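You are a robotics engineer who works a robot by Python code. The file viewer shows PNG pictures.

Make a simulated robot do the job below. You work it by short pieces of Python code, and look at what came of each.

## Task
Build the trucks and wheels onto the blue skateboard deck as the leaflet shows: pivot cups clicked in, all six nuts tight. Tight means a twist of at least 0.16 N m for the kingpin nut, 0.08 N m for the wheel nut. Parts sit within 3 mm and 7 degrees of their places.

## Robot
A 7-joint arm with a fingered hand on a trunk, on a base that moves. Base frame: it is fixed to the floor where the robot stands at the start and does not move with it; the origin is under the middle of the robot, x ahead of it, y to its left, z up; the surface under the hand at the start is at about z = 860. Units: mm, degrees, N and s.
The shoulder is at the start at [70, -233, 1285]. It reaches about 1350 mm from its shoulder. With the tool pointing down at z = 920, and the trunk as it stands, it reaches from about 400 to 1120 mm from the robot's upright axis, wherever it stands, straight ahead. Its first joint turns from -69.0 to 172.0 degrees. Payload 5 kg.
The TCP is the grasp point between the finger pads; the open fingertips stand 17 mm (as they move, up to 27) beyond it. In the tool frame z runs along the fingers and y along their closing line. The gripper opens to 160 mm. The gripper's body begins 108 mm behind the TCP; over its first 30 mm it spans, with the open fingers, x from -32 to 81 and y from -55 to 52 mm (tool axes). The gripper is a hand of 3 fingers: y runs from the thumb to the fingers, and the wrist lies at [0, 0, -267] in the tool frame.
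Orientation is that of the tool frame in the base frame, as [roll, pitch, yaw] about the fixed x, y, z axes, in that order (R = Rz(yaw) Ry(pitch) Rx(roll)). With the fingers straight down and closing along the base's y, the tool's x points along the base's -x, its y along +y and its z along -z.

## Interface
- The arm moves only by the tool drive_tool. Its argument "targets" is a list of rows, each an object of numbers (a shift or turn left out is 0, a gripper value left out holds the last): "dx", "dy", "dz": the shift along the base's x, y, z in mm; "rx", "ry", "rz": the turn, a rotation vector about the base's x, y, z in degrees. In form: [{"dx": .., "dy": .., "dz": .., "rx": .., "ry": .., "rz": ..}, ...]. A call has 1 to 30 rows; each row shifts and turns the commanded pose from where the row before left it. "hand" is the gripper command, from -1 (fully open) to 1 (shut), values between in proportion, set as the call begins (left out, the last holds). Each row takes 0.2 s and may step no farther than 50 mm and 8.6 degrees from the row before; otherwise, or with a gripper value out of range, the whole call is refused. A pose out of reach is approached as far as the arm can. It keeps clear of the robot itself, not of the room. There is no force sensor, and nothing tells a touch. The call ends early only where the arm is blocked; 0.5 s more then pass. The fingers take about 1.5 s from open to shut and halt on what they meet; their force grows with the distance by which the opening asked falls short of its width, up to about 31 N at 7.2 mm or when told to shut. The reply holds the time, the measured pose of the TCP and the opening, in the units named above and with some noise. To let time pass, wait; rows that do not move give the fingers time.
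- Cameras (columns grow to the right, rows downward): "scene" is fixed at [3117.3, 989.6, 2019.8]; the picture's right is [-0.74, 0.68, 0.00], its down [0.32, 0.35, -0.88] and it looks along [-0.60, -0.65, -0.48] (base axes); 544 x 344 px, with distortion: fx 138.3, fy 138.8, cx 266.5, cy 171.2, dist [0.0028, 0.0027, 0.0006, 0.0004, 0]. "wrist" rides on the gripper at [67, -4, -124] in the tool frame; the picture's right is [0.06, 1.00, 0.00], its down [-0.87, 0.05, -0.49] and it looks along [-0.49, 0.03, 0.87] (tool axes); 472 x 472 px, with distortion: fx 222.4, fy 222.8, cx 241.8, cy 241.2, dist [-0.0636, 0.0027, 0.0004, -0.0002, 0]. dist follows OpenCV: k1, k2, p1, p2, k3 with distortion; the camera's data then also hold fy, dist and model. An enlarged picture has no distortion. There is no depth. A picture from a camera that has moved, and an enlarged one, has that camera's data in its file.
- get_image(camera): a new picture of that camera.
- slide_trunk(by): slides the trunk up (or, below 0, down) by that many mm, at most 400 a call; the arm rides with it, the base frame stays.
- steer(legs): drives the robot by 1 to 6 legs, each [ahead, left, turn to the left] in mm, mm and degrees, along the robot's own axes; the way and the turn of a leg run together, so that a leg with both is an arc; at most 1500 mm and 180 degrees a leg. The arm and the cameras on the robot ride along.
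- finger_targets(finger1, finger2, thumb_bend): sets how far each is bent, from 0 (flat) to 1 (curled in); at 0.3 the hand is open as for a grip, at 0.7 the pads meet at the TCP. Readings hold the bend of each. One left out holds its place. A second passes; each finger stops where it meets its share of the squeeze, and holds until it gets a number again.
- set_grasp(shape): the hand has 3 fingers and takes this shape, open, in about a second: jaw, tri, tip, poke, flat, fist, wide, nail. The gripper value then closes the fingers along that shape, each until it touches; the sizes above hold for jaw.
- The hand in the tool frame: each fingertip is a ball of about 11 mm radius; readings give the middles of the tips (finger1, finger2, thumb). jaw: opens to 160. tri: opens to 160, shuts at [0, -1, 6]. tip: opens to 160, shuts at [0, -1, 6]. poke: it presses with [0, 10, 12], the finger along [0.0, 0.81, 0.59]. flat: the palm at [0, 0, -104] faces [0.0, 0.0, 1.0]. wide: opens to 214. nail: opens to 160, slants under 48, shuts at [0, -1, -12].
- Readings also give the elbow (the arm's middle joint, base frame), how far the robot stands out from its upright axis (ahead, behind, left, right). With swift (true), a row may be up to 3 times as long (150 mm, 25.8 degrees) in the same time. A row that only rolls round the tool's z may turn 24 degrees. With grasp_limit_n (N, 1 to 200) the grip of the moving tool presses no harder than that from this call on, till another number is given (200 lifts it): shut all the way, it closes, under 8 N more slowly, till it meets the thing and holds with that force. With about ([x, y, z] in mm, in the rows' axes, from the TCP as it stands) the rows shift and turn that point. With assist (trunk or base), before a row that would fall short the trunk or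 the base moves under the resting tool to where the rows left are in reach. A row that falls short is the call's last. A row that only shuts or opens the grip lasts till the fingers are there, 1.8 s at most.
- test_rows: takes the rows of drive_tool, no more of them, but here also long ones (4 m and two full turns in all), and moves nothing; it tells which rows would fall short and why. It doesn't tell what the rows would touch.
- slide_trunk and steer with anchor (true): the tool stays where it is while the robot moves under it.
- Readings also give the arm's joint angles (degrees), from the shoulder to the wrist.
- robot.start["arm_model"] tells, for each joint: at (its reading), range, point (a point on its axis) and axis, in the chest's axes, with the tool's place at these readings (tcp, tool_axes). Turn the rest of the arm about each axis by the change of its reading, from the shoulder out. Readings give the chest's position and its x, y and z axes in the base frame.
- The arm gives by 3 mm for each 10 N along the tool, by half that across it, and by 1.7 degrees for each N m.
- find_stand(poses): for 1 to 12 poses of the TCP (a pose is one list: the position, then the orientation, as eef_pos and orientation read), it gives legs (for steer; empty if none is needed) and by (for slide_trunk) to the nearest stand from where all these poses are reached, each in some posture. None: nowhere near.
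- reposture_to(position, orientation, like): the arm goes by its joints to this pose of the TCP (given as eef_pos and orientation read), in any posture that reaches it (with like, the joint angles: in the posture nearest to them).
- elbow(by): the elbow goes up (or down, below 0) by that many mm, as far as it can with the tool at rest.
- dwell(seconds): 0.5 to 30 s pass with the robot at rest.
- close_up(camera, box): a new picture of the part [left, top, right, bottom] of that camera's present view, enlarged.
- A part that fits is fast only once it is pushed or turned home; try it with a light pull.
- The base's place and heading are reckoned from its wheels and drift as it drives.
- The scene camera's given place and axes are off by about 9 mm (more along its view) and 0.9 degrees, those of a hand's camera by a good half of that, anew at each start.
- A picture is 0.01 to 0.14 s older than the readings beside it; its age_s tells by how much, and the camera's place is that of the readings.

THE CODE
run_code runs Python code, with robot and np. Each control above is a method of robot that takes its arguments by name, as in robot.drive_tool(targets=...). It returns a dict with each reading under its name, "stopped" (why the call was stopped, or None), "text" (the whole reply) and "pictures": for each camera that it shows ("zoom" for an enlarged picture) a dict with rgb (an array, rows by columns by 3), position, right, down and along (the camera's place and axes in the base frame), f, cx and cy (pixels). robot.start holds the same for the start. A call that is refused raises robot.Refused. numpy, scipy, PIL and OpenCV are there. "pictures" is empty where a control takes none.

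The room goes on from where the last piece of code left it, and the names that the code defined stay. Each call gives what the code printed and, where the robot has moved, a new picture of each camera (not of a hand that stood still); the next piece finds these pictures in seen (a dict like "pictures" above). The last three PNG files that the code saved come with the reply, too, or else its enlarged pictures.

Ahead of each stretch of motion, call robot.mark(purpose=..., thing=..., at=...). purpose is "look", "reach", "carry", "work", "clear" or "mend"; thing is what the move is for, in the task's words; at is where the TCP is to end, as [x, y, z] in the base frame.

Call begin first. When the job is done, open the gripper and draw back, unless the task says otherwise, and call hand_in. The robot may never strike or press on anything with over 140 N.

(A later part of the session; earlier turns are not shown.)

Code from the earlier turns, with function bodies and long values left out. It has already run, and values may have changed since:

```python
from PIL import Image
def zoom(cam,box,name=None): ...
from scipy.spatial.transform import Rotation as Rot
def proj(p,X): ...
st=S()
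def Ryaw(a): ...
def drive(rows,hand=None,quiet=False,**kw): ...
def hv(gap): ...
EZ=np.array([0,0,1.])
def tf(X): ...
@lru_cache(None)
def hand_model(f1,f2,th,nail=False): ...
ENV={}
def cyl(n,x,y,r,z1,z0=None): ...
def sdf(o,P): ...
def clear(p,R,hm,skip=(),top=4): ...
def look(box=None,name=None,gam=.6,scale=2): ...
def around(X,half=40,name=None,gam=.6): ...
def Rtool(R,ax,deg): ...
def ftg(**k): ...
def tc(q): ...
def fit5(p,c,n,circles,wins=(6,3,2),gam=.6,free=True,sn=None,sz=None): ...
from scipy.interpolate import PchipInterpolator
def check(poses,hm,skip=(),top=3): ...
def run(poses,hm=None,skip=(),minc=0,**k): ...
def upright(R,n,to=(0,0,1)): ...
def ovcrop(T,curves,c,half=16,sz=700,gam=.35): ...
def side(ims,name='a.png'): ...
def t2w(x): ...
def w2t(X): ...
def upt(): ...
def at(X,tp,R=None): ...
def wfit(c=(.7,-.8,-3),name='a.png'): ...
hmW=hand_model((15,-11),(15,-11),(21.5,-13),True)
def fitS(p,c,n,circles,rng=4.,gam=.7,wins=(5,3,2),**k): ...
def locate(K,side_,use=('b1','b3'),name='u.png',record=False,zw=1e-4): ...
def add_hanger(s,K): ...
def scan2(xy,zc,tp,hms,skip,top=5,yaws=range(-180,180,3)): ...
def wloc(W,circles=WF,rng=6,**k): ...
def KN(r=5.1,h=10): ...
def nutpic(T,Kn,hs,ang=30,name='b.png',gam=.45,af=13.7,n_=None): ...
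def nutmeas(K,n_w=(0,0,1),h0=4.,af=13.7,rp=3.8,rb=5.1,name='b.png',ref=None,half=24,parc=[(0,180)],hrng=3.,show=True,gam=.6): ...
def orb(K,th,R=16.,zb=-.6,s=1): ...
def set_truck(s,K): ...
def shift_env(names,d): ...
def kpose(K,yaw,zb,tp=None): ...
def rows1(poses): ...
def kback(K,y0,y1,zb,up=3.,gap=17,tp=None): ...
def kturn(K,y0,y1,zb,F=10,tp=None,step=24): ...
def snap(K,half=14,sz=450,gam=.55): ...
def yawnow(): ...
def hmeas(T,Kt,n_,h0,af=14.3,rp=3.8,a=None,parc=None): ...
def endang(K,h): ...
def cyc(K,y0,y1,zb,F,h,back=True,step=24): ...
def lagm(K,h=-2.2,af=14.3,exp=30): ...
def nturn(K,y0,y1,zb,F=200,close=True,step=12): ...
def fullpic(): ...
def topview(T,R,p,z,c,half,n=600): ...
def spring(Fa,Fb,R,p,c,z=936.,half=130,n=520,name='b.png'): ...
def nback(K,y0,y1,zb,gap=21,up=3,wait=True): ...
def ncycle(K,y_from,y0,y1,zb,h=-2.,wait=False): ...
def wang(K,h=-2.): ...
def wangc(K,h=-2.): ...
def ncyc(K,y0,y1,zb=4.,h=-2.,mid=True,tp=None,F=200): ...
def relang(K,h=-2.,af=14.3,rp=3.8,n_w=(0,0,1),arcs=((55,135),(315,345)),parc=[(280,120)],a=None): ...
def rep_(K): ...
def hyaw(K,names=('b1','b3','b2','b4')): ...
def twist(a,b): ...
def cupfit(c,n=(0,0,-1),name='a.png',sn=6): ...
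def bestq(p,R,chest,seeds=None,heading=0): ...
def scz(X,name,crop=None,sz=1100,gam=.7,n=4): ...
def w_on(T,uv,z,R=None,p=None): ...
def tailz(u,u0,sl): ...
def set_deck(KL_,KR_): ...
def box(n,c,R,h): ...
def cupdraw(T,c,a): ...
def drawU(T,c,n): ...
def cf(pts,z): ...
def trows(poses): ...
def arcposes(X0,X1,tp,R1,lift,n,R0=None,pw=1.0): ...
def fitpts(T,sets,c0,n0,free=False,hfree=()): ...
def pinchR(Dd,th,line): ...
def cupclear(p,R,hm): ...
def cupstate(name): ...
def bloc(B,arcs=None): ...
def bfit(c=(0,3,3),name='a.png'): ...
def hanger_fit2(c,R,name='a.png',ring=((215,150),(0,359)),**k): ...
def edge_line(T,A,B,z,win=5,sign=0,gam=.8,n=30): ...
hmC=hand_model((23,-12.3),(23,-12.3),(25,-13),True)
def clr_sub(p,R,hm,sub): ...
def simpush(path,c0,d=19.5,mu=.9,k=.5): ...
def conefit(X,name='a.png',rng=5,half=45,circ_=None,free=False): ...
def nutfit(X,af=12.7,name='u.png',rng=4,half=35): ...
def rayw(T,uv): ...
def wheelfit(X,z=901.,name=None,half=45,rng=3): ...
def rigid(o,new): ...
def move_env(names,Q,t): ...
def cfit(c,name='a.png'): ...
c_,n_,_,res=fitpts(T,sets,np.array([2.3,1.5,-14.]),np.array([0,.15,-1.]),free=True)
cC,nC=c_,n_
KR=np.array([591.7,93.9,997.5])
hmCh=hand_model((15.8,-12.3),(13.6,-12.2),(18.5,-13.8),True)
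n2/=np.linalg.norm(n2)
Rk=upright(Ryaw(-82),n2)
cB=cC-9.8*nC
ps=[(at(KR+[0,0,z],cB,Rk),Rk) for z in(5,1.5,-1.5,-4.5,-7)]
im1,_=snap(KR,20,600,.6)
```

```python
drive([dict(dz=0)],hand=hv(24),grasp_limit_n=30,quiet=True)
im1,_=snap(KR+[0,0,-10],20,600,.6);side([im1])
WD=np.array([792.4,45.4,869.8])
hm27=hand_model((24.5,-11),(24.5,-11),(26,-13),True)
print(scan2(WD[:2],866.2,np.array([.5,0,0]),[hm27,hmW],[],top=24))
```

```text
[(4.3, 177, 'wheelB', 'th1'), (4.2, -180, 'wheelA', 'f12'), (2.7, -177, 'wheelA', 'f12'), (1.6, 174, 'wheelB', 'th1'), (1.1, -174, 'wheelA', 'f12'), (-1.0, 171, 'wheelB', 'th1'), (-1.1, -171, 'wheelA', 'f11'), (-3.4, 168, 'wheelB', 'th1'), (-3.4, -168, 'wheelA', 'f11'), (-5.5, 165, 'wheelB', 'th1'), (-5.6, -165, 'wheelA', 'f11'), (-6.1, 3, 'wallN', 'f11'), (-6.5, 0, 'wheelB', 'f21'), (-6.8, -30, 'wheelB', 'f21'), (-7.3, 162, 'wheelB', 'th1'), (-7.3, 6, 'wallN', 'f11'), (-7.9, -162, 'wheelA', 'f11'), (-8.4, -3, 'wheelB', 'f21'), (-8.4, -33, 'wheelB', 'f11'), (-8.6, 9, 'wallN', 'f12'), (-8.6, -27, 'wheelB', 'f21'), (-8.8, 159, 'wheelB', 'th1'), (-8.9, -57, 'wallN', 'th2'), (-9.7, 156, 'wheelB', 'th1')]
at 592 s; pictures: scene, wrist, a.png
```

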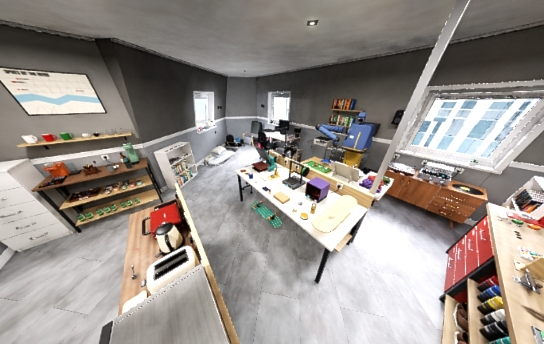

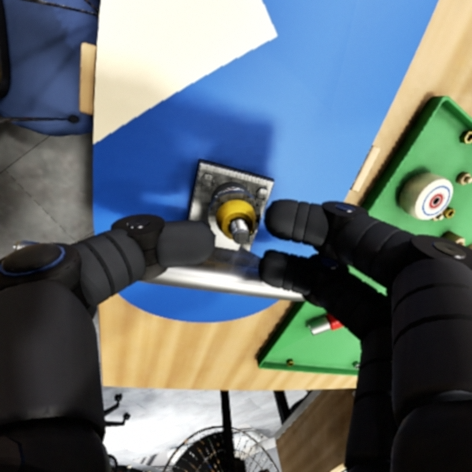

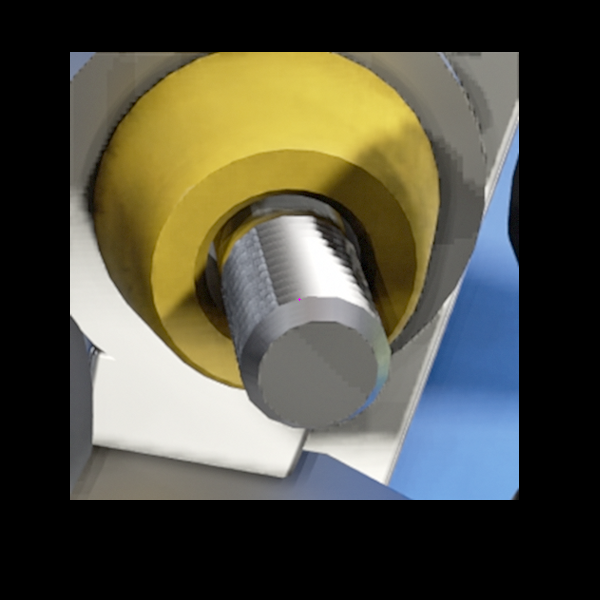

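```python
cyl('stackR',*KR[:2],12.5,983.5,940)
def curveY(pts,yaw1,R1=None,step=42,astep=16,rot=(0,1),first=10,last=10,yaw0=None):
    """smooth path with a turn about the vertical by the given (unwrapped) yaw; leans are blended"""
    y0=yawnow() if yaw0 is None else yaw0;R1=Ryaw(yaw1) if R1 is None else R1
    L0=(Ryaw(y0).inv()*st.R).as_rotvec();L1=(Ryaw(yaw1).inv()*R1).as_rotvec()
    P=np.array([st.p]+[np.array(x,float) for x in pts]);s=np.r_[0,np.cumsum(np.linalg.norm(np.diff(P,axis=0),axis=1)+1e-6)];sp=PchipInterpolator(s/s[-1],P)
    u=np.linspace(0,1,600);X=sp(u);W=lambda x:(lambda w:w*w*(3-2*w)*.5+w*.5)(np.clip((x-rot[0])/(rot[1]-rot[0]),0,1));w=W(u)
    L=np.r_[0,np.cumsum(np.linalg.norm(np.diff(X,axis=0),axis=1))]
    v=np.minimum(step,np.minimum(np.sqrt(first**2+L[1:]*22),np.sqrt(last**2+(L[-1]-L[1:])*22)))
    ang=np.hypot(abs(yaw1-y0),np.degrees(np.linalg.norm(L1-L0)))
    c=np.r_[0,np.cumsum(np.maximum(np.diff(L)/v,np.diff(w)*ang/astep)+1e-9)];n=max(1,int(np.ceil(c[-1])))
    return [(sp(x),Ryaw(y0+(yaw1-y0)*W(x))*Rot.from_rotvec(L0+(L1-L0)*W(x))) for x in np.interp(np.linspace(0,c[-1],n+1)[1:],c,u)]
def runS(poses,hm=None,skip=(),minc=0,**k):
    if hm is not None:
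        c=check(poses,hm,skip);print('clear',c,len(poses))
        if c[0][0]<minc: raise Exception('too close')
    t=trows(poses[:30])
    if not t.startswith('every row'): raise Exception(t)
    r=drive(rows1(poses),quiet=True,swift=True,**k);look()
    print('t',r['clock'],'cmd',st.p,'meas-cmd',st.m-st.p,'rot',(st.mR*st.R.inv()).as_rotvec(degrees=True),'gap',r['finger_gap'],'q',np.round(r['joint angles']).astype(int).tolist(),r['stopped'] or '');return r
print(yawnow())
robot.mark(purpose='reach',thing='washer',at=[float(WD[0]),float(WD[1]),866.2])
ps=curveY([st.p+[0,1,22],st.p+[22,2,48],[740,62,1030],[788,47,965],np.r_[WD[:2],908]],178.5,rot=(.09,.85),astep=17)
print(check(ps,hm27,top=4),len(ps))
```

```text
-81.9279322499942
[(2.2, 'hmidR', 'th1', 0), (4.8, 'hbodyR', 'th2', 0), (6.2, 'haxleR', 'th1', 0), (11.4, 'stackR', 'th2', 0)] 20
at 592 s; pictures: none, as the robot has not moved
```

```python
runS(ps,hm27,minc=2,hand=hv(28));print(st.last['fingertips'])
ims=[];WD=wloc(WD);Tq=tc(look());WD=w_on(Tq,proj(Tq,w2t(WD)),869.8);print(WD);side(ims)
for n in('wheelA','wheelB'): 
    try: W=wheelfit(np.r_[ENV[n][1],901.]);print(n,W[:2]-ENV[n][1])
    except Exception as e: print(e)
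q=look([100,100,372,372],'b.png',.7,2);T2=tc(q)
```

```text
clear [(2.2, 'hmidR', 'th1', 0), (4.8, 'hbodyR', 'th2', 0), (6.2, 'haxleR', 'th1', 0)] 20
t 596.3 cmd [792.4  45.4 908. ] meas-cmd [-0.44 -0.74  0.84] rot [-0.21  0.03 -0.47] gap 26.8 q [101, 31, -127, 96, -59, 6, -114] 
[[15.2, 23.9, -12.0], [-15.2, 23.8, -11.3], [0.1, -25.5, -12.8]]
washer [792.07  46.67 868.91] tool [-0.36 -1.26 39.09] 0.28
[792.41  46.67 869.8 ]
wheel [849.19  21.07 901.  ] [844.12  95.   901.  ] 0.68
wheelA [-0.13  1.32]
wheel [835.41 119.48 901.  ] [821.82 191.83 901.  ] 0.54
wheelB [-0.73 -0.34]
at 596 s; pictures: scene, wrist, a.png, b.png
```

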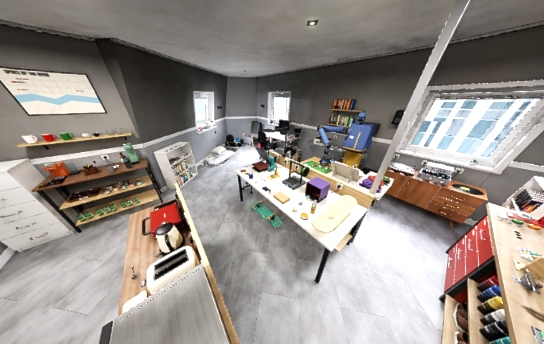

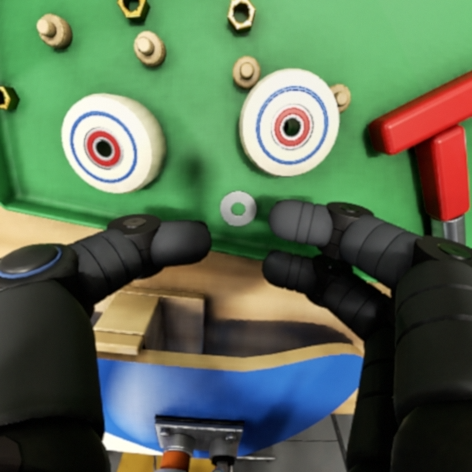

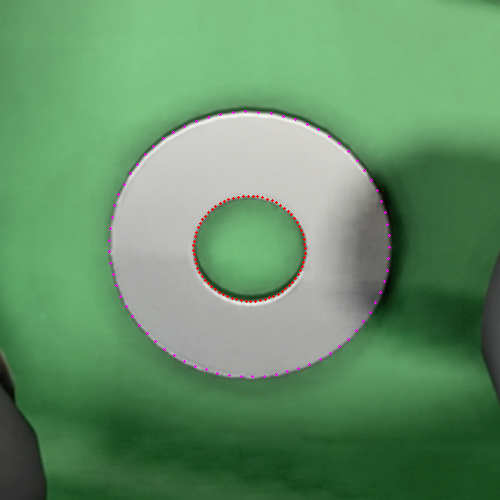

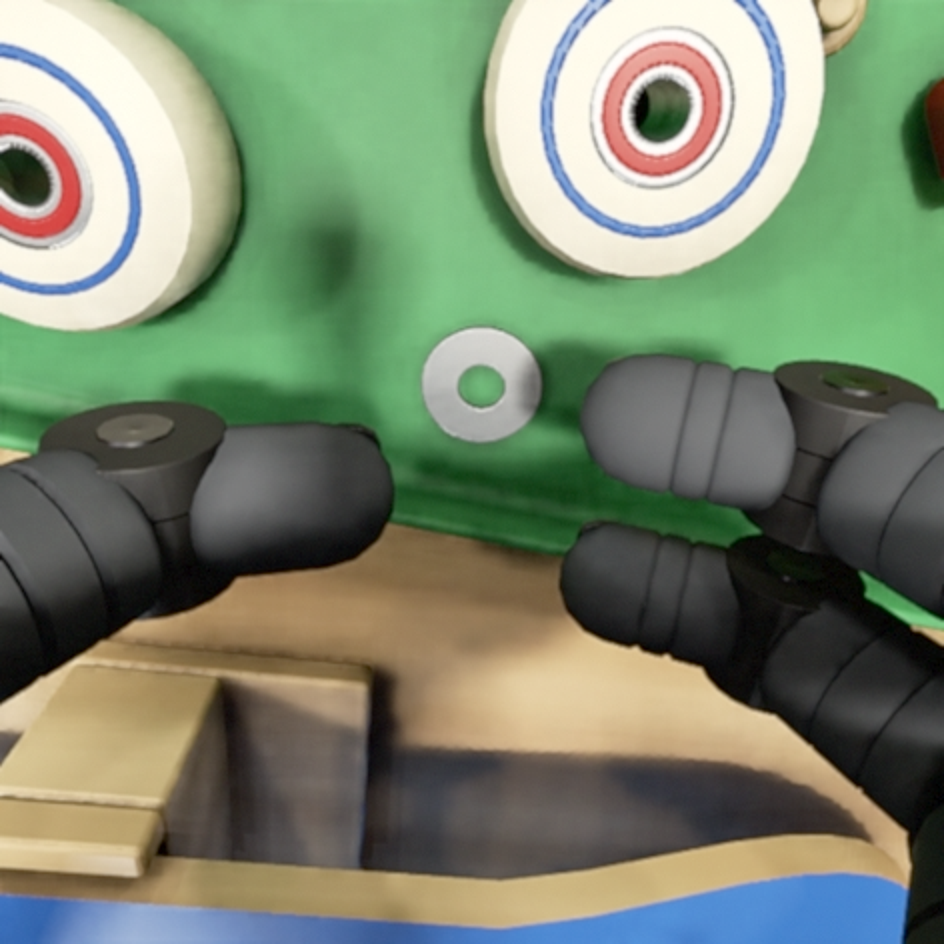

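```python
print([np.round(sdf(ENV['wallN'],w_on(T2,np.array(uv)/2,883)[None])[0],1) for uv in((400,517),(560,545),(20,440))])
pG=at(np.r_[WD[:2],866.0],[.3,0,0],st.R);R_=st.R
run([(pG+[0,0,z],R_) for z in(30,16,6,1.5,0)],hm27,['floor','bench'],minc=1.5)
drive([dict(dz=0)],hand=1,grasp_limit_n=4,quiet=True);print(st.last['fingertips'])
robot.mark(purpose='carry',thing='washer',at=[float(x) for x in KR+[0,0,-12]])
run([(pG+[0,0,z],R_) for z in(7,15,26,42)]);print(st.last['fingertips'])
f,T=wfit()
```

```text
[np.float64(0.2), np.float64(1.4), np.float64(0.2)]
clear [(4.9, 'wheelA', 'f12', 1), (5.0, 'wheelB', 'th1', 4), (7.8, 'wallN', 'f22', 2)] 5
t 597.9 cmd [792.11  46.68 866.  ] meas-cmd [-0.07  0.89  0.49] rot [-0.22 -0.01 -0.5 ] gap 26.8 q [98, 30, -127, 94, -57, 4, -115] 
[[15.3, 14.1, -11.1], [-15.3, 14.7, -11.7], [-0.3, -11.6, -13.3]]
t 600.9 cmd [792.11  46.68 908.  ] meas-cmd [-0.04  0.52  0.33] rot [-0.32  0.02 -0.54] gap 0.0 q [101, 31, -126, 96, -59, 6, -114] 
[[15.4, 9.2, -11.9], [-15.0, 9.3, -12.3], [0.3, -8.1, -14.2]]
washer [-1.18 -2.44  0.36] [ 0.11  0.01 -0.99] 1.18 level: [ 0.77 -2.44 -3.67] 1.18
at 601 s; pictures: scene, wrist, a.png
```

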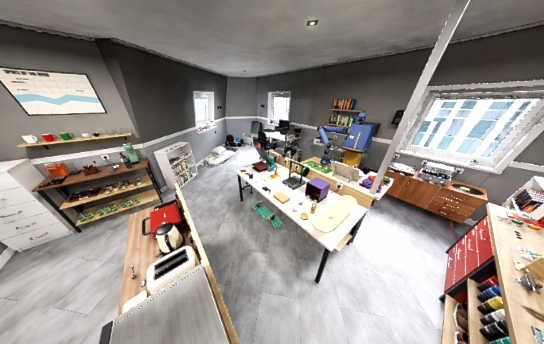

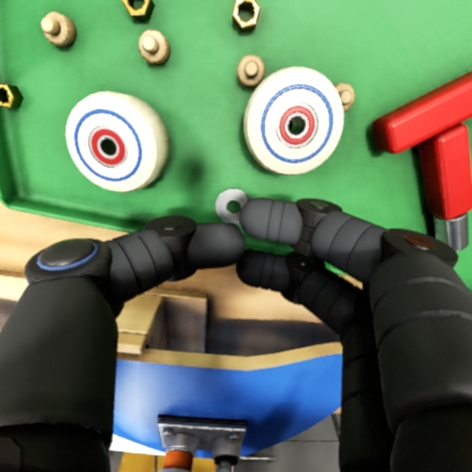

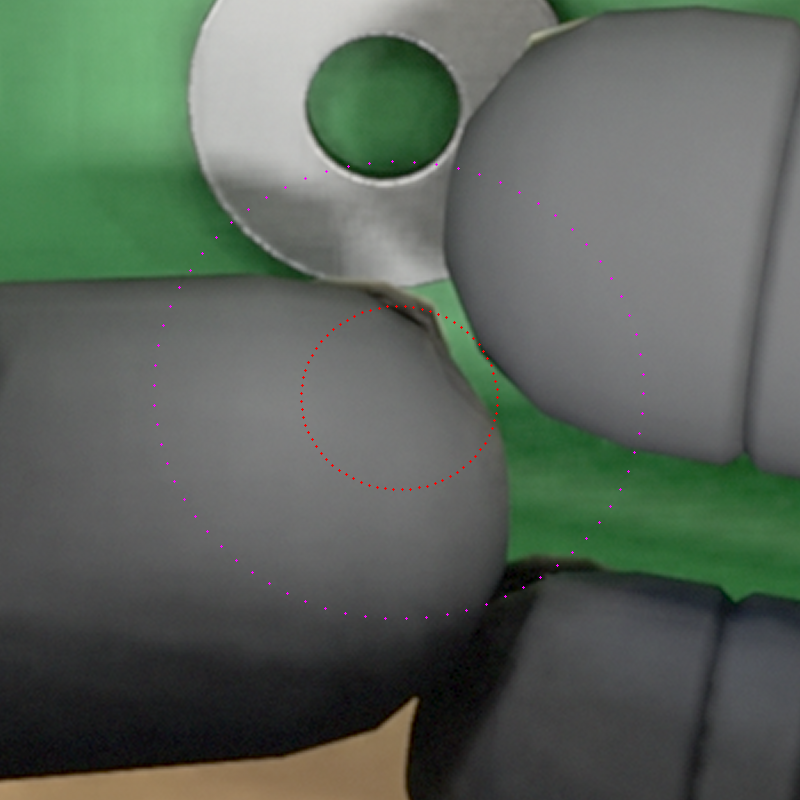

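```python
ims=[];q=around(WD+[0,2,0],40);T=tc(q)
f=fitS(T,w2t(WD+[0,2,0]),upt(),[(12.5,0,[(110,300)],0),(5.1,0,None,0)],free=False,rng=5);print(t2w(f['c']),f['res']);WD2=w_on(T,proj(T,f['c']),868.9);print(WD2)
side([ovcrop(T,f['curves'],f['c'],22,600,.7)])
for i in(14,76,245): print(st.log[i][0],st.log[i+1][2]['fingertips'])
```

```text
[795.84  51.31 875.32] 0.22776756897914824
[793.46  51.47 868.9 ]
[ 878.67 -215.95  866.  ] [[15.3, 14.5, -10.5], [-14.1, 14.6, -11.2], [0.3, -21.3, -13.0]]
[ 777.7 -176.2  866. ] [[15.0, 15.1, -11.7], [-15.0, 15.1, -12.3], [0.2, -21.0, -12.7]]
[ 855.27 -205.5   866.2 ] [[14.8, 16.4, -11.8], [-15.3, 16.2, -12.2], [0.3, -20.2, -12.8]]
at 601 s; pictures: a.png
```

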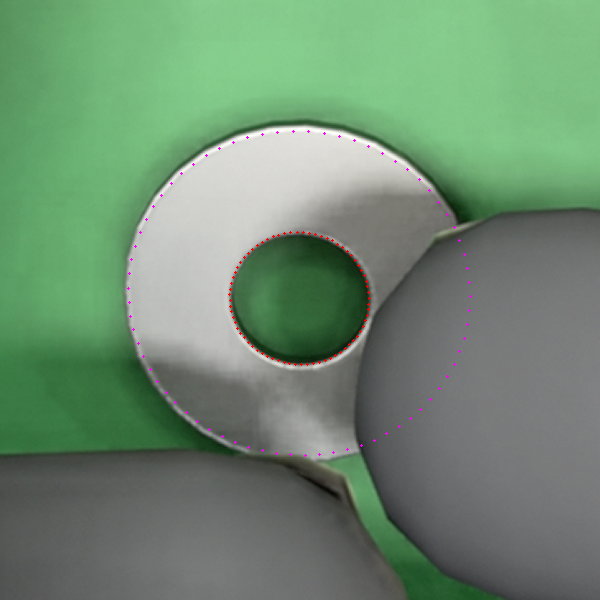

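```python
WD=WD2;ENV['wheelA']=('cyl',np.array([849.2,20.6]),27,868.5,901);ENV['wheelB']=('cyl',np.array([835.7,119.6]),27,868.5,901)
def lean(R,deg): 
    R1=Rtool(R,[1,0,0],deg)
    return R1 if (R1.apply([0,1,0])[2]>R.apply([0,1,0])[2])==(deg>0) else Rtool(R,[1,0,0],-deg)
for yaw in(177,179,181,183):
    R_=lean(Ryaw(yaw),2.);pG=at(np.r_[WD[:2],864.6],[.3,-.5,0],R_);print(yaw,clear(pG,R_,hm27,['floor','bench'],3),clear(pG,R_,hmW,['floor','bench'],1))
```

```text
177 [(0.2, 'wheelB', 'th1'), (4.5, 'wheelA', 'f12'), (7.2, 'wallN', 'f22')] [(0.8, 'wheelB', 'th1')]
179 [(2.2, 'wheelB', 'th1'), (3.5, 'wheelA', 'f12'), (8.1, 'wallN', 'f22')] [(2.7, 'wheelB', 'th1')]
181 [(2.4, 'wheelA', 'f12'), (4.3, 'wheelB', 'th1'), (6.6, 'wallN', 'th1')] [(2.1, 'wheelA', 'f11')]
183 [(1.2, 'wheelA', 'f12'), (4.8, 'wallN', 'th1'), (6.4, 'wheelB', 'th1')] [(0.6, 'wheelA', 'f11')]
at 601 s; pictures: none, as the robot has not moved
```

```python
robot.mark(purpose='mend',thing='washer',at=[float(WD[0]),float(WD[1]),864.6])
drive([dict(dz=0)],hand=hv(29),grasp_limit_n=30,quiet=True);print(st.last['fingertips'])
assert st.last['fingertips'][2][1]<-24 and st.last['fingertips'][2][1]>-29
R_=lean(Ryaw(180),2.);pG=at(np.r_[WD[:2],864.6],[.3,-.5,0],R_)
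run([(pG+[0,0,z],R_) for z in(31,16,6,1.5,0)],hm27,['floor','bench'],minc=1.5)
drive([dict(dz=0)],hand=1,grasp_limit_n=5,quiet=True);print(st.last['fingertips'])
q=around(t2w([0,0,-3]),45,'a.png',.6)
```

```text
[[15.1, 25.5, -10.8], [-14.8, 25.1, -10.3], [0.6, -27.2, -12.4]]
clear [(2.9, 'wheelA', 'f12', 1), (3.2, 'wheelB', 'th1', 4), (7.5, 'wallN', 'th1', 4)] 5
t 603.4 cmd [793.16  50.97 864.62] meas-cmd [-1.   -0.15  0.58] rot [-0.16 -0.28 -0.35] gap 28.3 q [98, 28, -128, 93, -58, 4, -116] 
[[14.8, 15.7, -12.5], [-15.2, 15.8, -12.3], [0.3, -20.9, -12.7]]
at 605 s; pictures: scene, wrist, a.png
```

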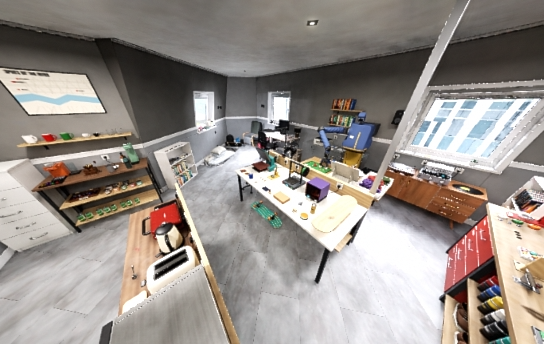

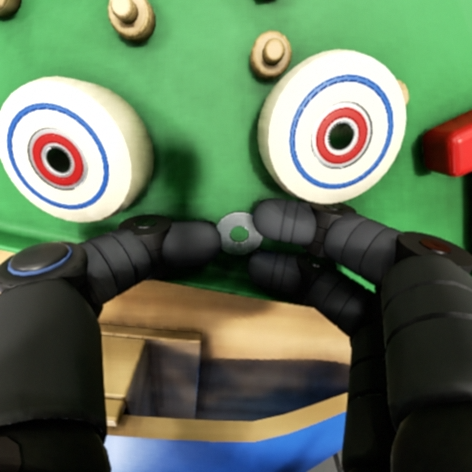

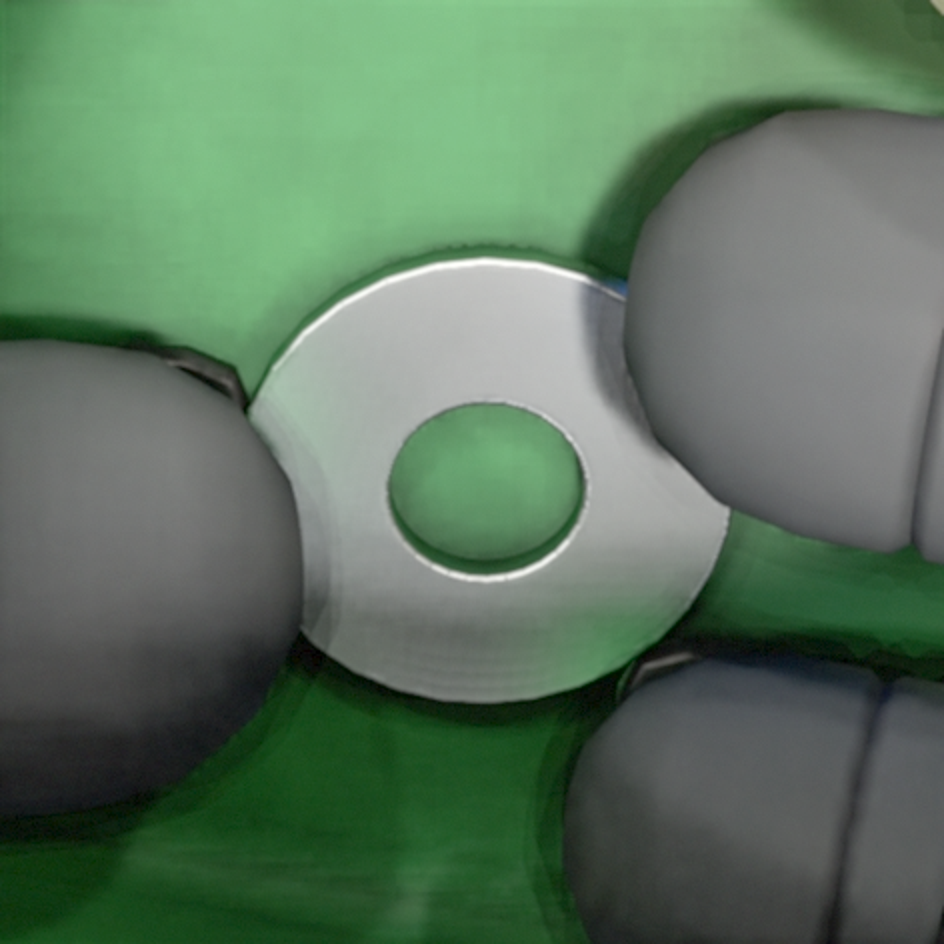

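```python
robot.mark(purpose='carry',thing='washer',at=[float(x) for x in KR+[0,0,-12]])
cW=np.array([.5,-.1,-3.8])
for yaw in(64,67,70,73,76,79):
    Rk=Ryaw(yaw);print(yaw,clear(at(KR+[0,0,-8],cW,Rk),Rk,hmW,['kingR','stackR'],1),clear(at(KR+[0,0,-8],cW,Rk),Rk,hm27,['kingR','stackR'],1))
Rk=Ryaw(73);pH=at(KR+[0,0,11],cW,Rk);p0=st.p.copy()
ps=curveY([p0+[0,0,50],p0+[-15,10,115],[690,95,1030],pH+[14,2,13],pH],73,Rk,rot=(.2,.92),astep=8,first=6,last=7,yaw0=180)
run(ps,hmW,['floor','bench','kingR'],minc=2);print(st.last['fingertips'])
f,T=wfit(name='b.png');K_=locate(KR,'R',('b1','b3'),'u.png')
q=around(KR,35,'a.png',.6);T=tc(q);print(proj(T,w2t(KR))*2)
```

```text
64 [(1.5, 'hmidR', 'th1')] [(0.9, 'hmidR', 'th1')]
67 [(3.3, 'hmidR', 'th1')] [(2.8, 'hmidR', 'th1')]
70 [(3.3, 'hbodyR', 'f12')] [(4.8, 'hmidR', 'th1')]
73 [(2.4, 'hbodyR', 'f12')] [(4.3, 'hbodyR', 'f12')]
76 [(1.5, 'hbodyR', 'f12')] [(2.9, 'hbodyR', 'f12')]
79 [(0.6, 'hbodyR', 'f12')] [(1.6, 'hbodyR', 'f12')]
clear [(2.7, 'wheelA', 'f12', 0), (4.4, 'wheelB', 'th1', 0), (6.8, 'wallN', 'f22', 0)] 18
t 608.7 cmd [ 591.75   94.41 1004.7 ] meas-cmd [-0.15 -0.52  0.98] rot [ 0.29  0.19 -0.24] gap 0.0 q [104, 38, -116, 126, -70, -1, 13] 
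[[14.8, 5.0, -11.8], [-15.1, 5.0, -12.0], [0.1, -9.3, -14.3]]
washer [-0.18 -0.71 -1.08] [ 0.02 -0.12 -0.99] 0.73 level: [-0.61 -0.82 -0.17] 0.92
b1 17 25.3 REJECT; b3 33 26.1 ; kingpin top [592.28  92.99 997.5 ] [0.0]
[477.67 484.31]
at 616 s; pictures: scene, wrist, b.png, u.png, a.png
```

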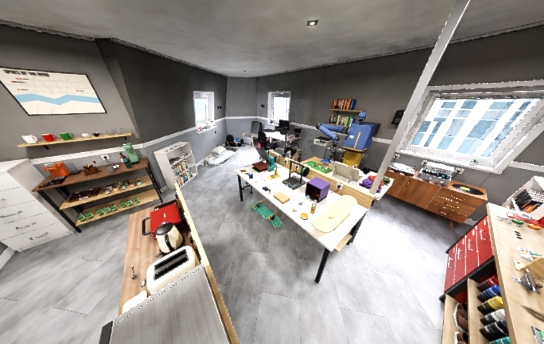

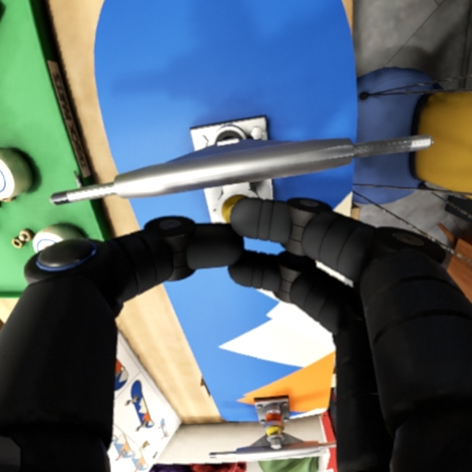

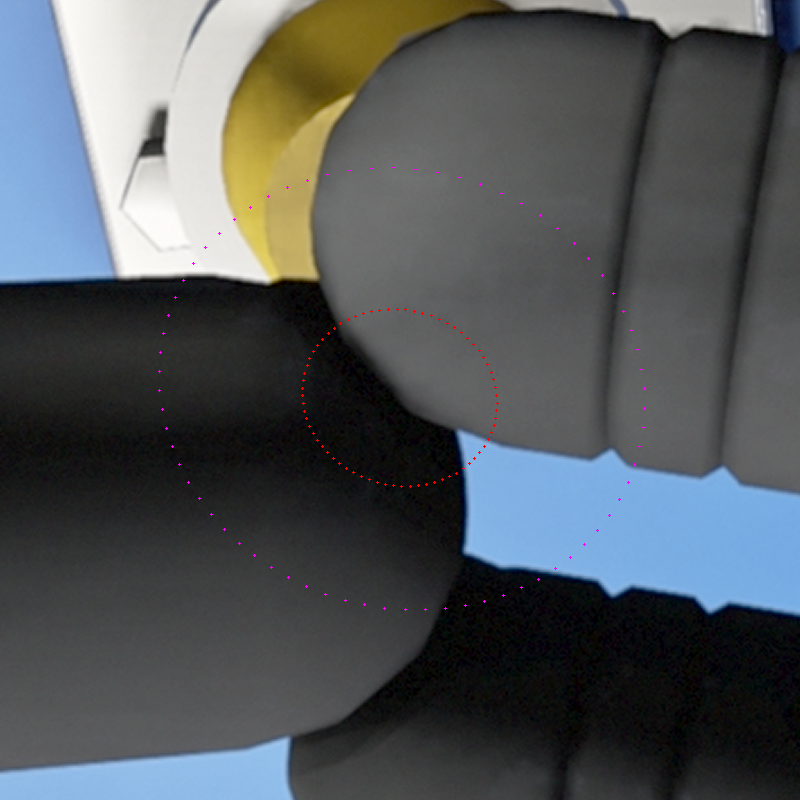

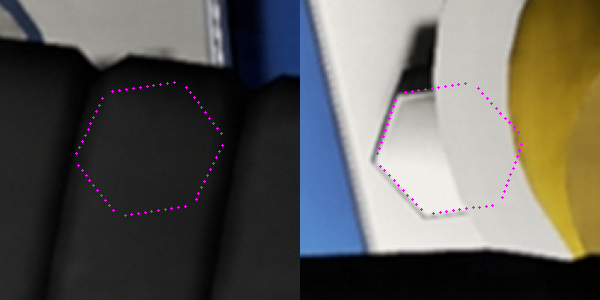

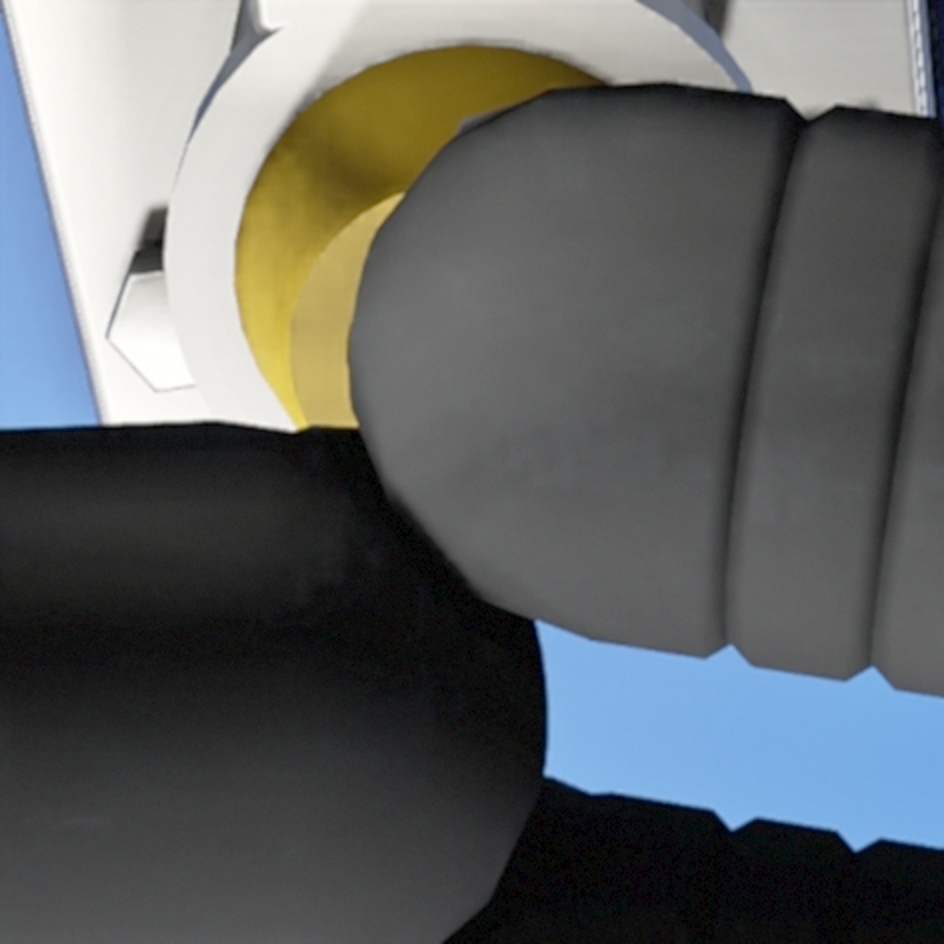

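```python
q=look([0,0,472,472],'a.png',.6,2)
q=look([0,90,190,280],'b.png',.6,2)
scz([790,40,870],'u.png')
```

```text
at 623 s; pictures: a.png, b.png, u.png
```

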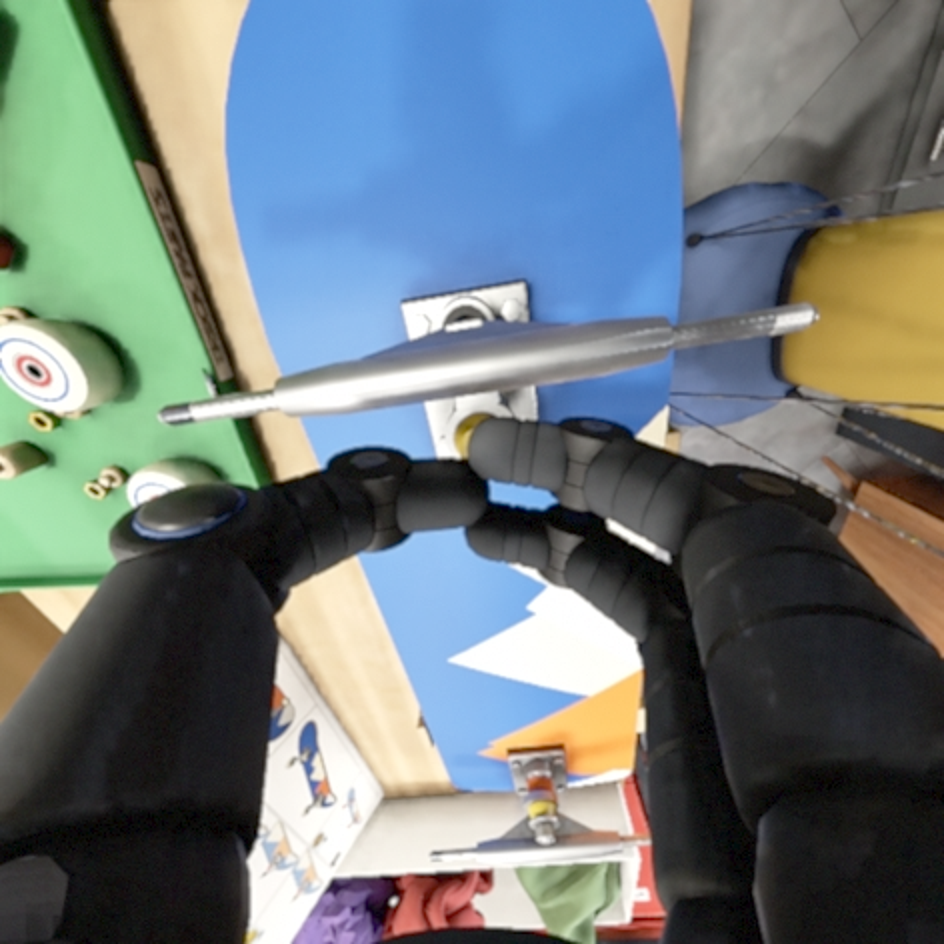

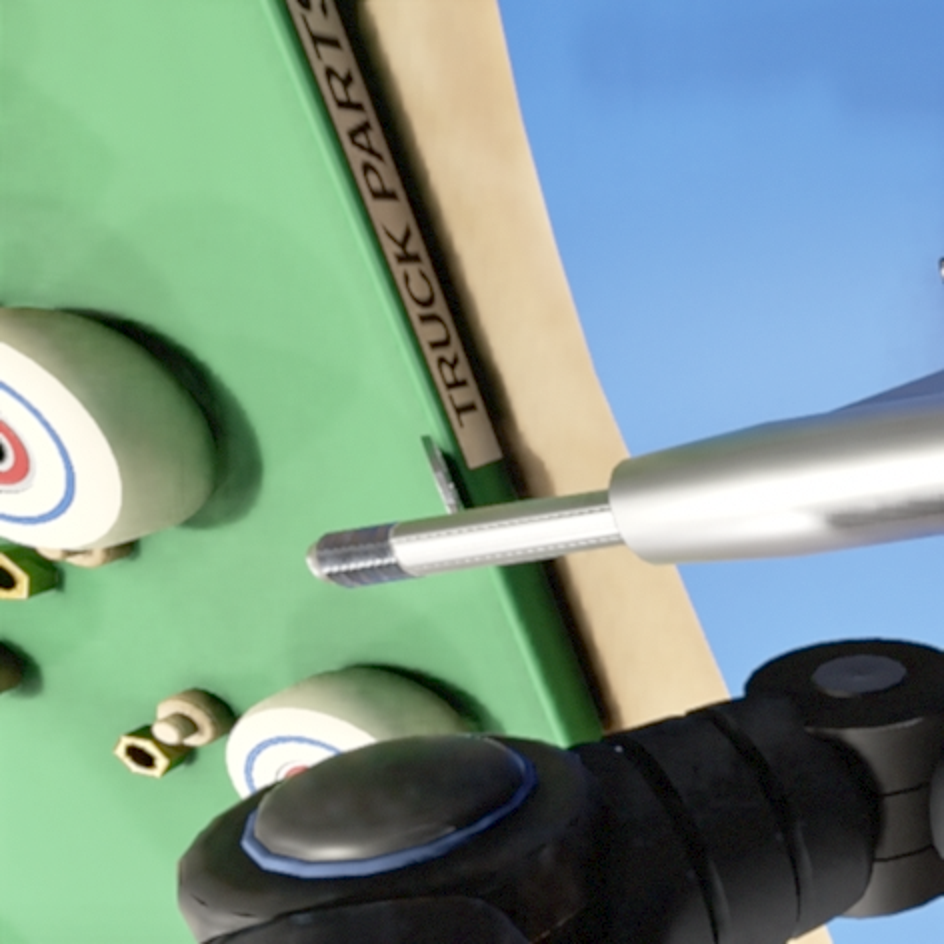

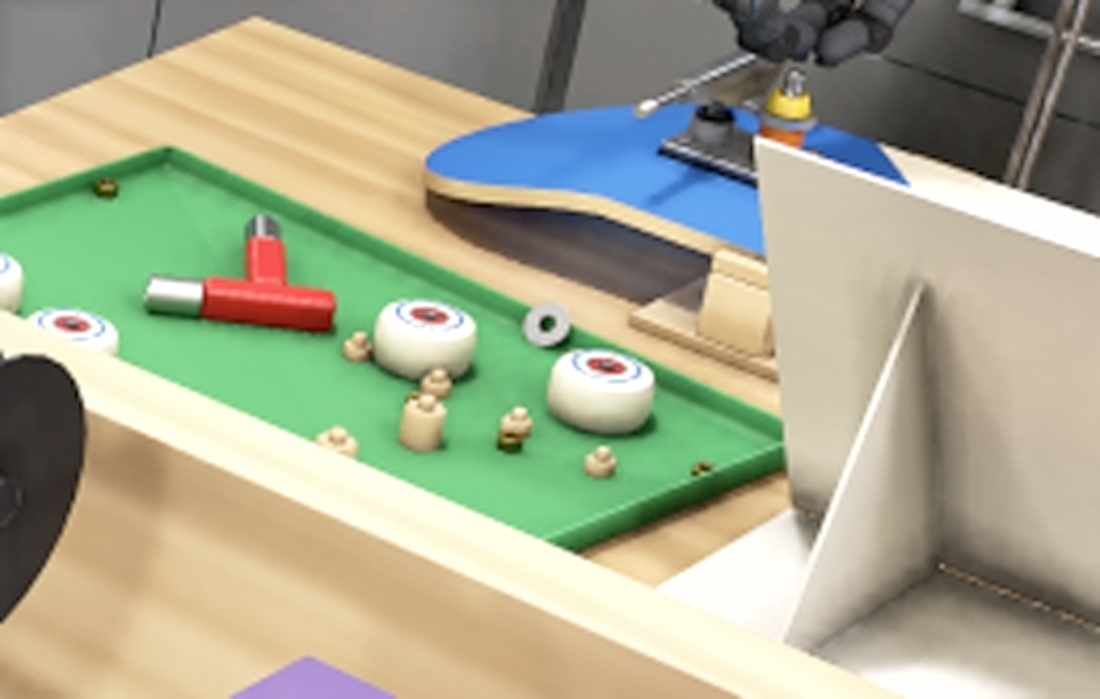

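```python
ims=[]
for i in range(3):
    p=zoom('wrist',[60,160,120,220]);ims.append(Image.fromarray((255*(p['rgb']/255.)**.7).astype(np.uint8)));import time;time.sleep(1.)
side(ims,'a.png')
scz([770,40,880],'u.png',crop=90,n=1)
```

```text
at 630 s; pictures: a.png, u.png
```

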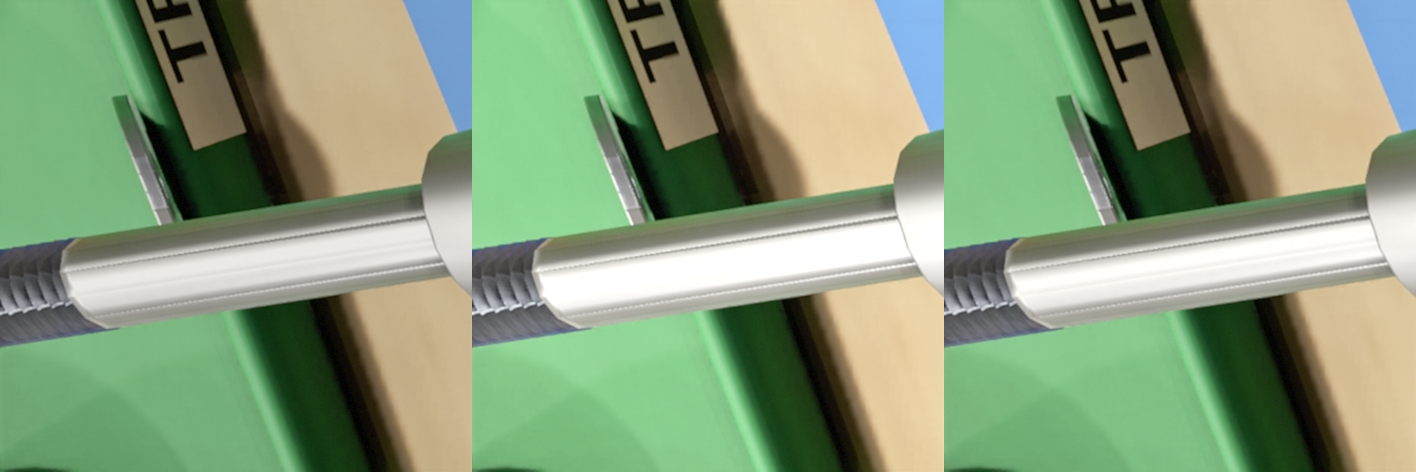

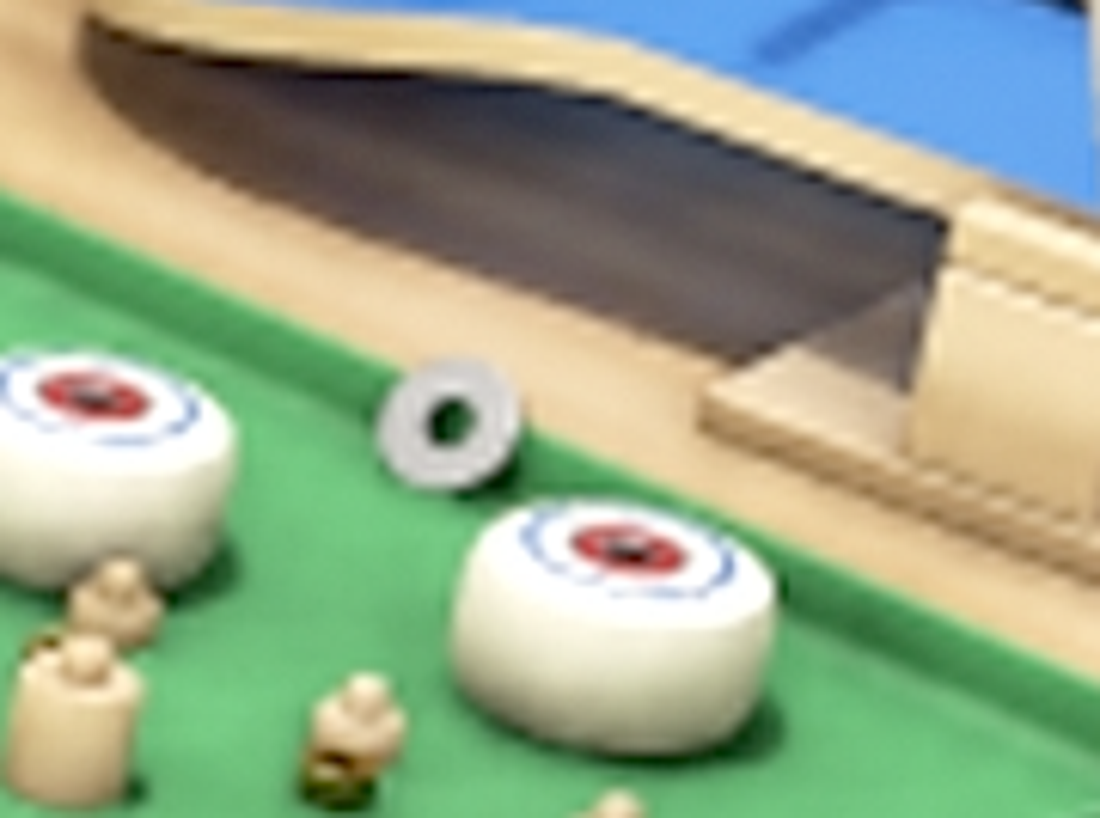

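```python
q=look([60,160,120,220]);T=tc(q);Wt=w_on(T,(150/1,190/1),887.);print(Wt,tf(Wt))
TX=Rot.from_euler('z',-10.9,degrees=True).apply([1,0,0]);TY=np.cross(EZ,TX)
hmS=hand_model((5,-12),(5,-12),(9.3,-14.3),True);tpF=np.array([15,5,-12.])
Rw=Ryaw(172);pH=at(np.r_[(Wt-14*TX)[:2],915],tpF,Rw)
robot.mark(purpose='mend',thing='washer',at=[float(x) for x in pH])
ps=curveY([st.p+[10,0,18],[690,62,1030],pH+[0,0,70],pH],172,Rw,rot=(.05,.7),astep=14,first=9,last=9)
print(check(ps,hmS,top=4))
```

```text
[764.35  53.5  887.  ] [756.78 119.91 887.  ]
[(3.3, 'haxleR', 'f22', 8), (13.5, 'deck', 'f21', 11), (14.2, 'kingR', 'f12', 0), (14.4, 'hbodyR', 'f12', 0)]
at 632 s; pictures: 2260_zoom.png
```

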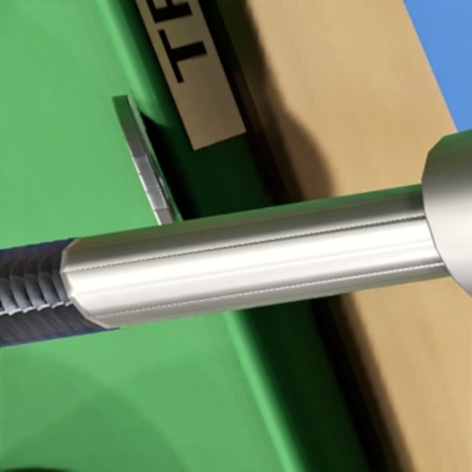

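```python
Rw=Rot.from_rotvec(TY*12,degrees=True)*Ryaw(172);print(Rw.apply([1,0,0]),Rw.apply([0,0,1]))
pH=at(np.r_[(Wt-14*TX)[:2],912],tpF,Rw)
ps=curveY([st.p+[10,2,20],[690,75,1040],pH+[22,0,100],pH+[6,0,35],pH],172,Rw,rot=(.05,.7),astep=14,first=9,last=9)
print(clear(pH+[0,0,-20],Rw,hmS,top=4))
runS(ps,hmS,minc=6)
q=around(Wt+[6,0,-8],45,'a.png',.7);T=tc(q)
```

```text
[ 0.97 -0.14 -0.21] [-0.2   0.04 -0.98]
[(1.7, 'wallN', 'f12'), (14.2, 'floor', 'f12'), (19.0, 'deck', 'f21'), (19.2, 'bench', 'f12')]
clear [(14.3, 'kingR', 'f12', 0), (15.0, 'hbodyR', 'f12', 0), (15.8, 'hmidR', 'f12', 0)] 12
t 637.5 cmd [734.32  63.59 903.43] meas-cmd [-1.51  0.22  0.86] rot [-0.33 -0.16 -0.28] gap 0.0 q [99, 30, -124, 95, -63, 16, -108]
at 640 s; pictures: scene, wrist, a.png
```

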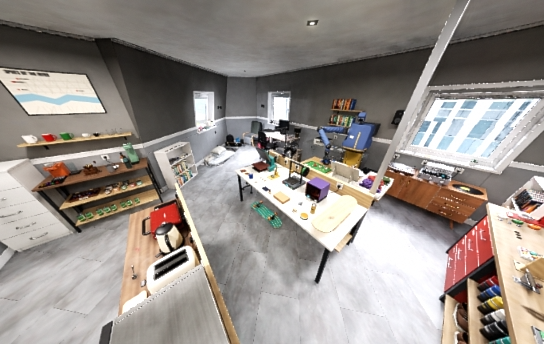

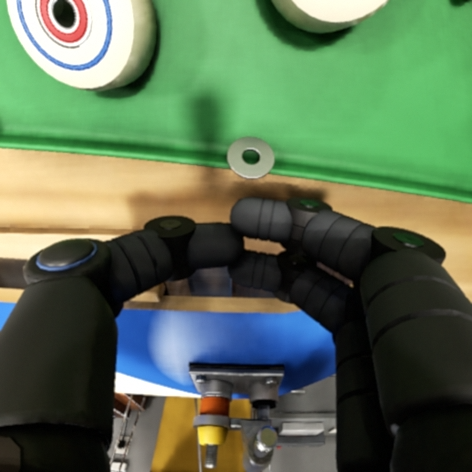

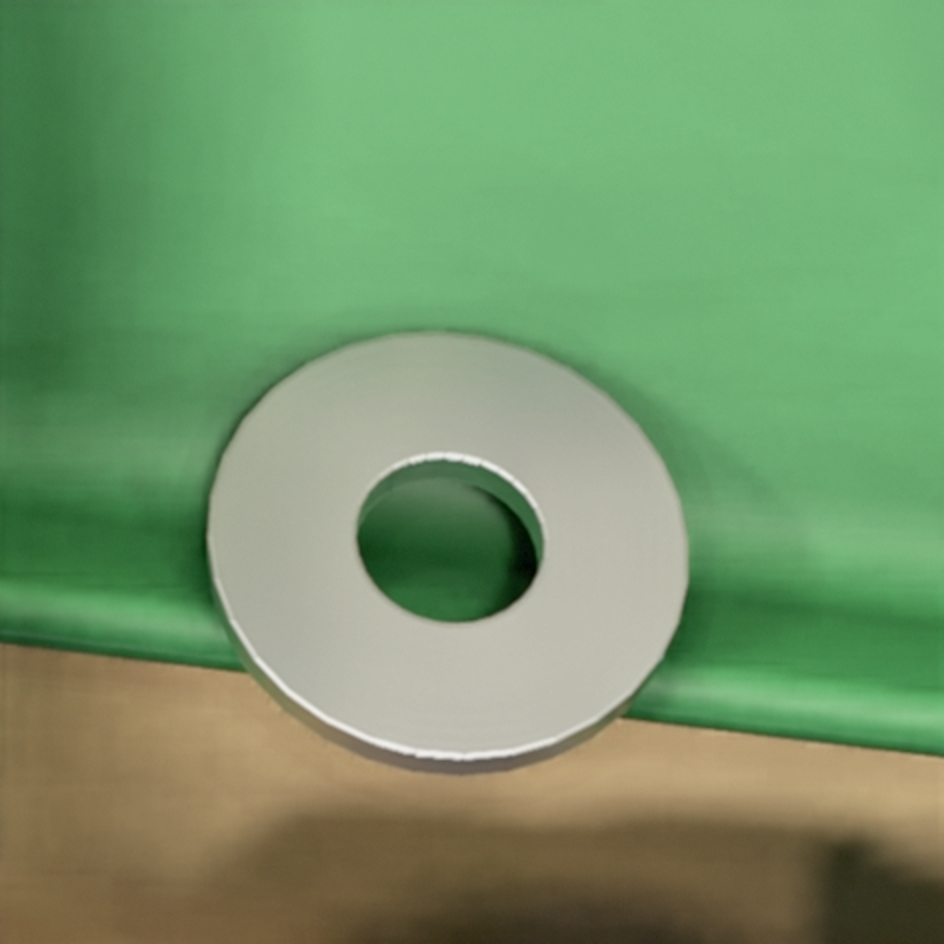

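```python
n0=st.R.inv().apply(TX*np.sin(np.radians(50))+EZ*np.cos(np.radians(50)))
c0=w2t(w_on(T,(450/2,540/2),878.5))
f=fit5(T,c0,n0,[(12.5,0,[(170,20)],0),(5.1,0,[(0,180)],0),(12.5,-1.6,[(60,130)],0)],wins=(10,5,3,2),gam=.7)
C=t2w(f['c']);N=st.R.apply(f['n']);print(C,N,np.degrees(np.arccos(N[2])),f['res'])
up=EZ-N*N[2];up/=np.linalg.norm(up);top=C-.8*N+12.5*up;foot=C-1.6*N-12.5*up;print('top',top,top@TX,'foot',foot,foot@TX)
for z in(880,883): print('outer',z,[round(w_on(T,np.array(uv)/2,z)@TX,1) for uv in((10,643),(240,671),(630,718),(935,755))],'inner',[round(w_on(T,np.array(uv)/2,z)@TX,1) for uv in((10,585),(700,665),(935,695))])
side([ovcrop(T,f['curves'],f['c'],20,700,.7)])
```

```text
[773.15  54.9  887.64] [ 0.82 -0.15  0.55] 56.4596397162769 0.2834461788411395
top [765.71  56.28 897.62] 741.2512172853689 foot [778.63  53.88 876.34] 754.3972830688045
outer 880 [np.float64(736.8), np.float64(736.9), np.float64(737.0), np.float64(737.1)] inner [np.float64(740.2), np.float64(740.6), np.float64(740.6)]
outer 883 [np.float64(738.1), np.float64(738.2), np.float64(738.3), np.float64(738.3)] inner [np.float64(741.4), np.float64(741.8), np.float64(741.8)]
at 640 s; pictures: a.png
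```

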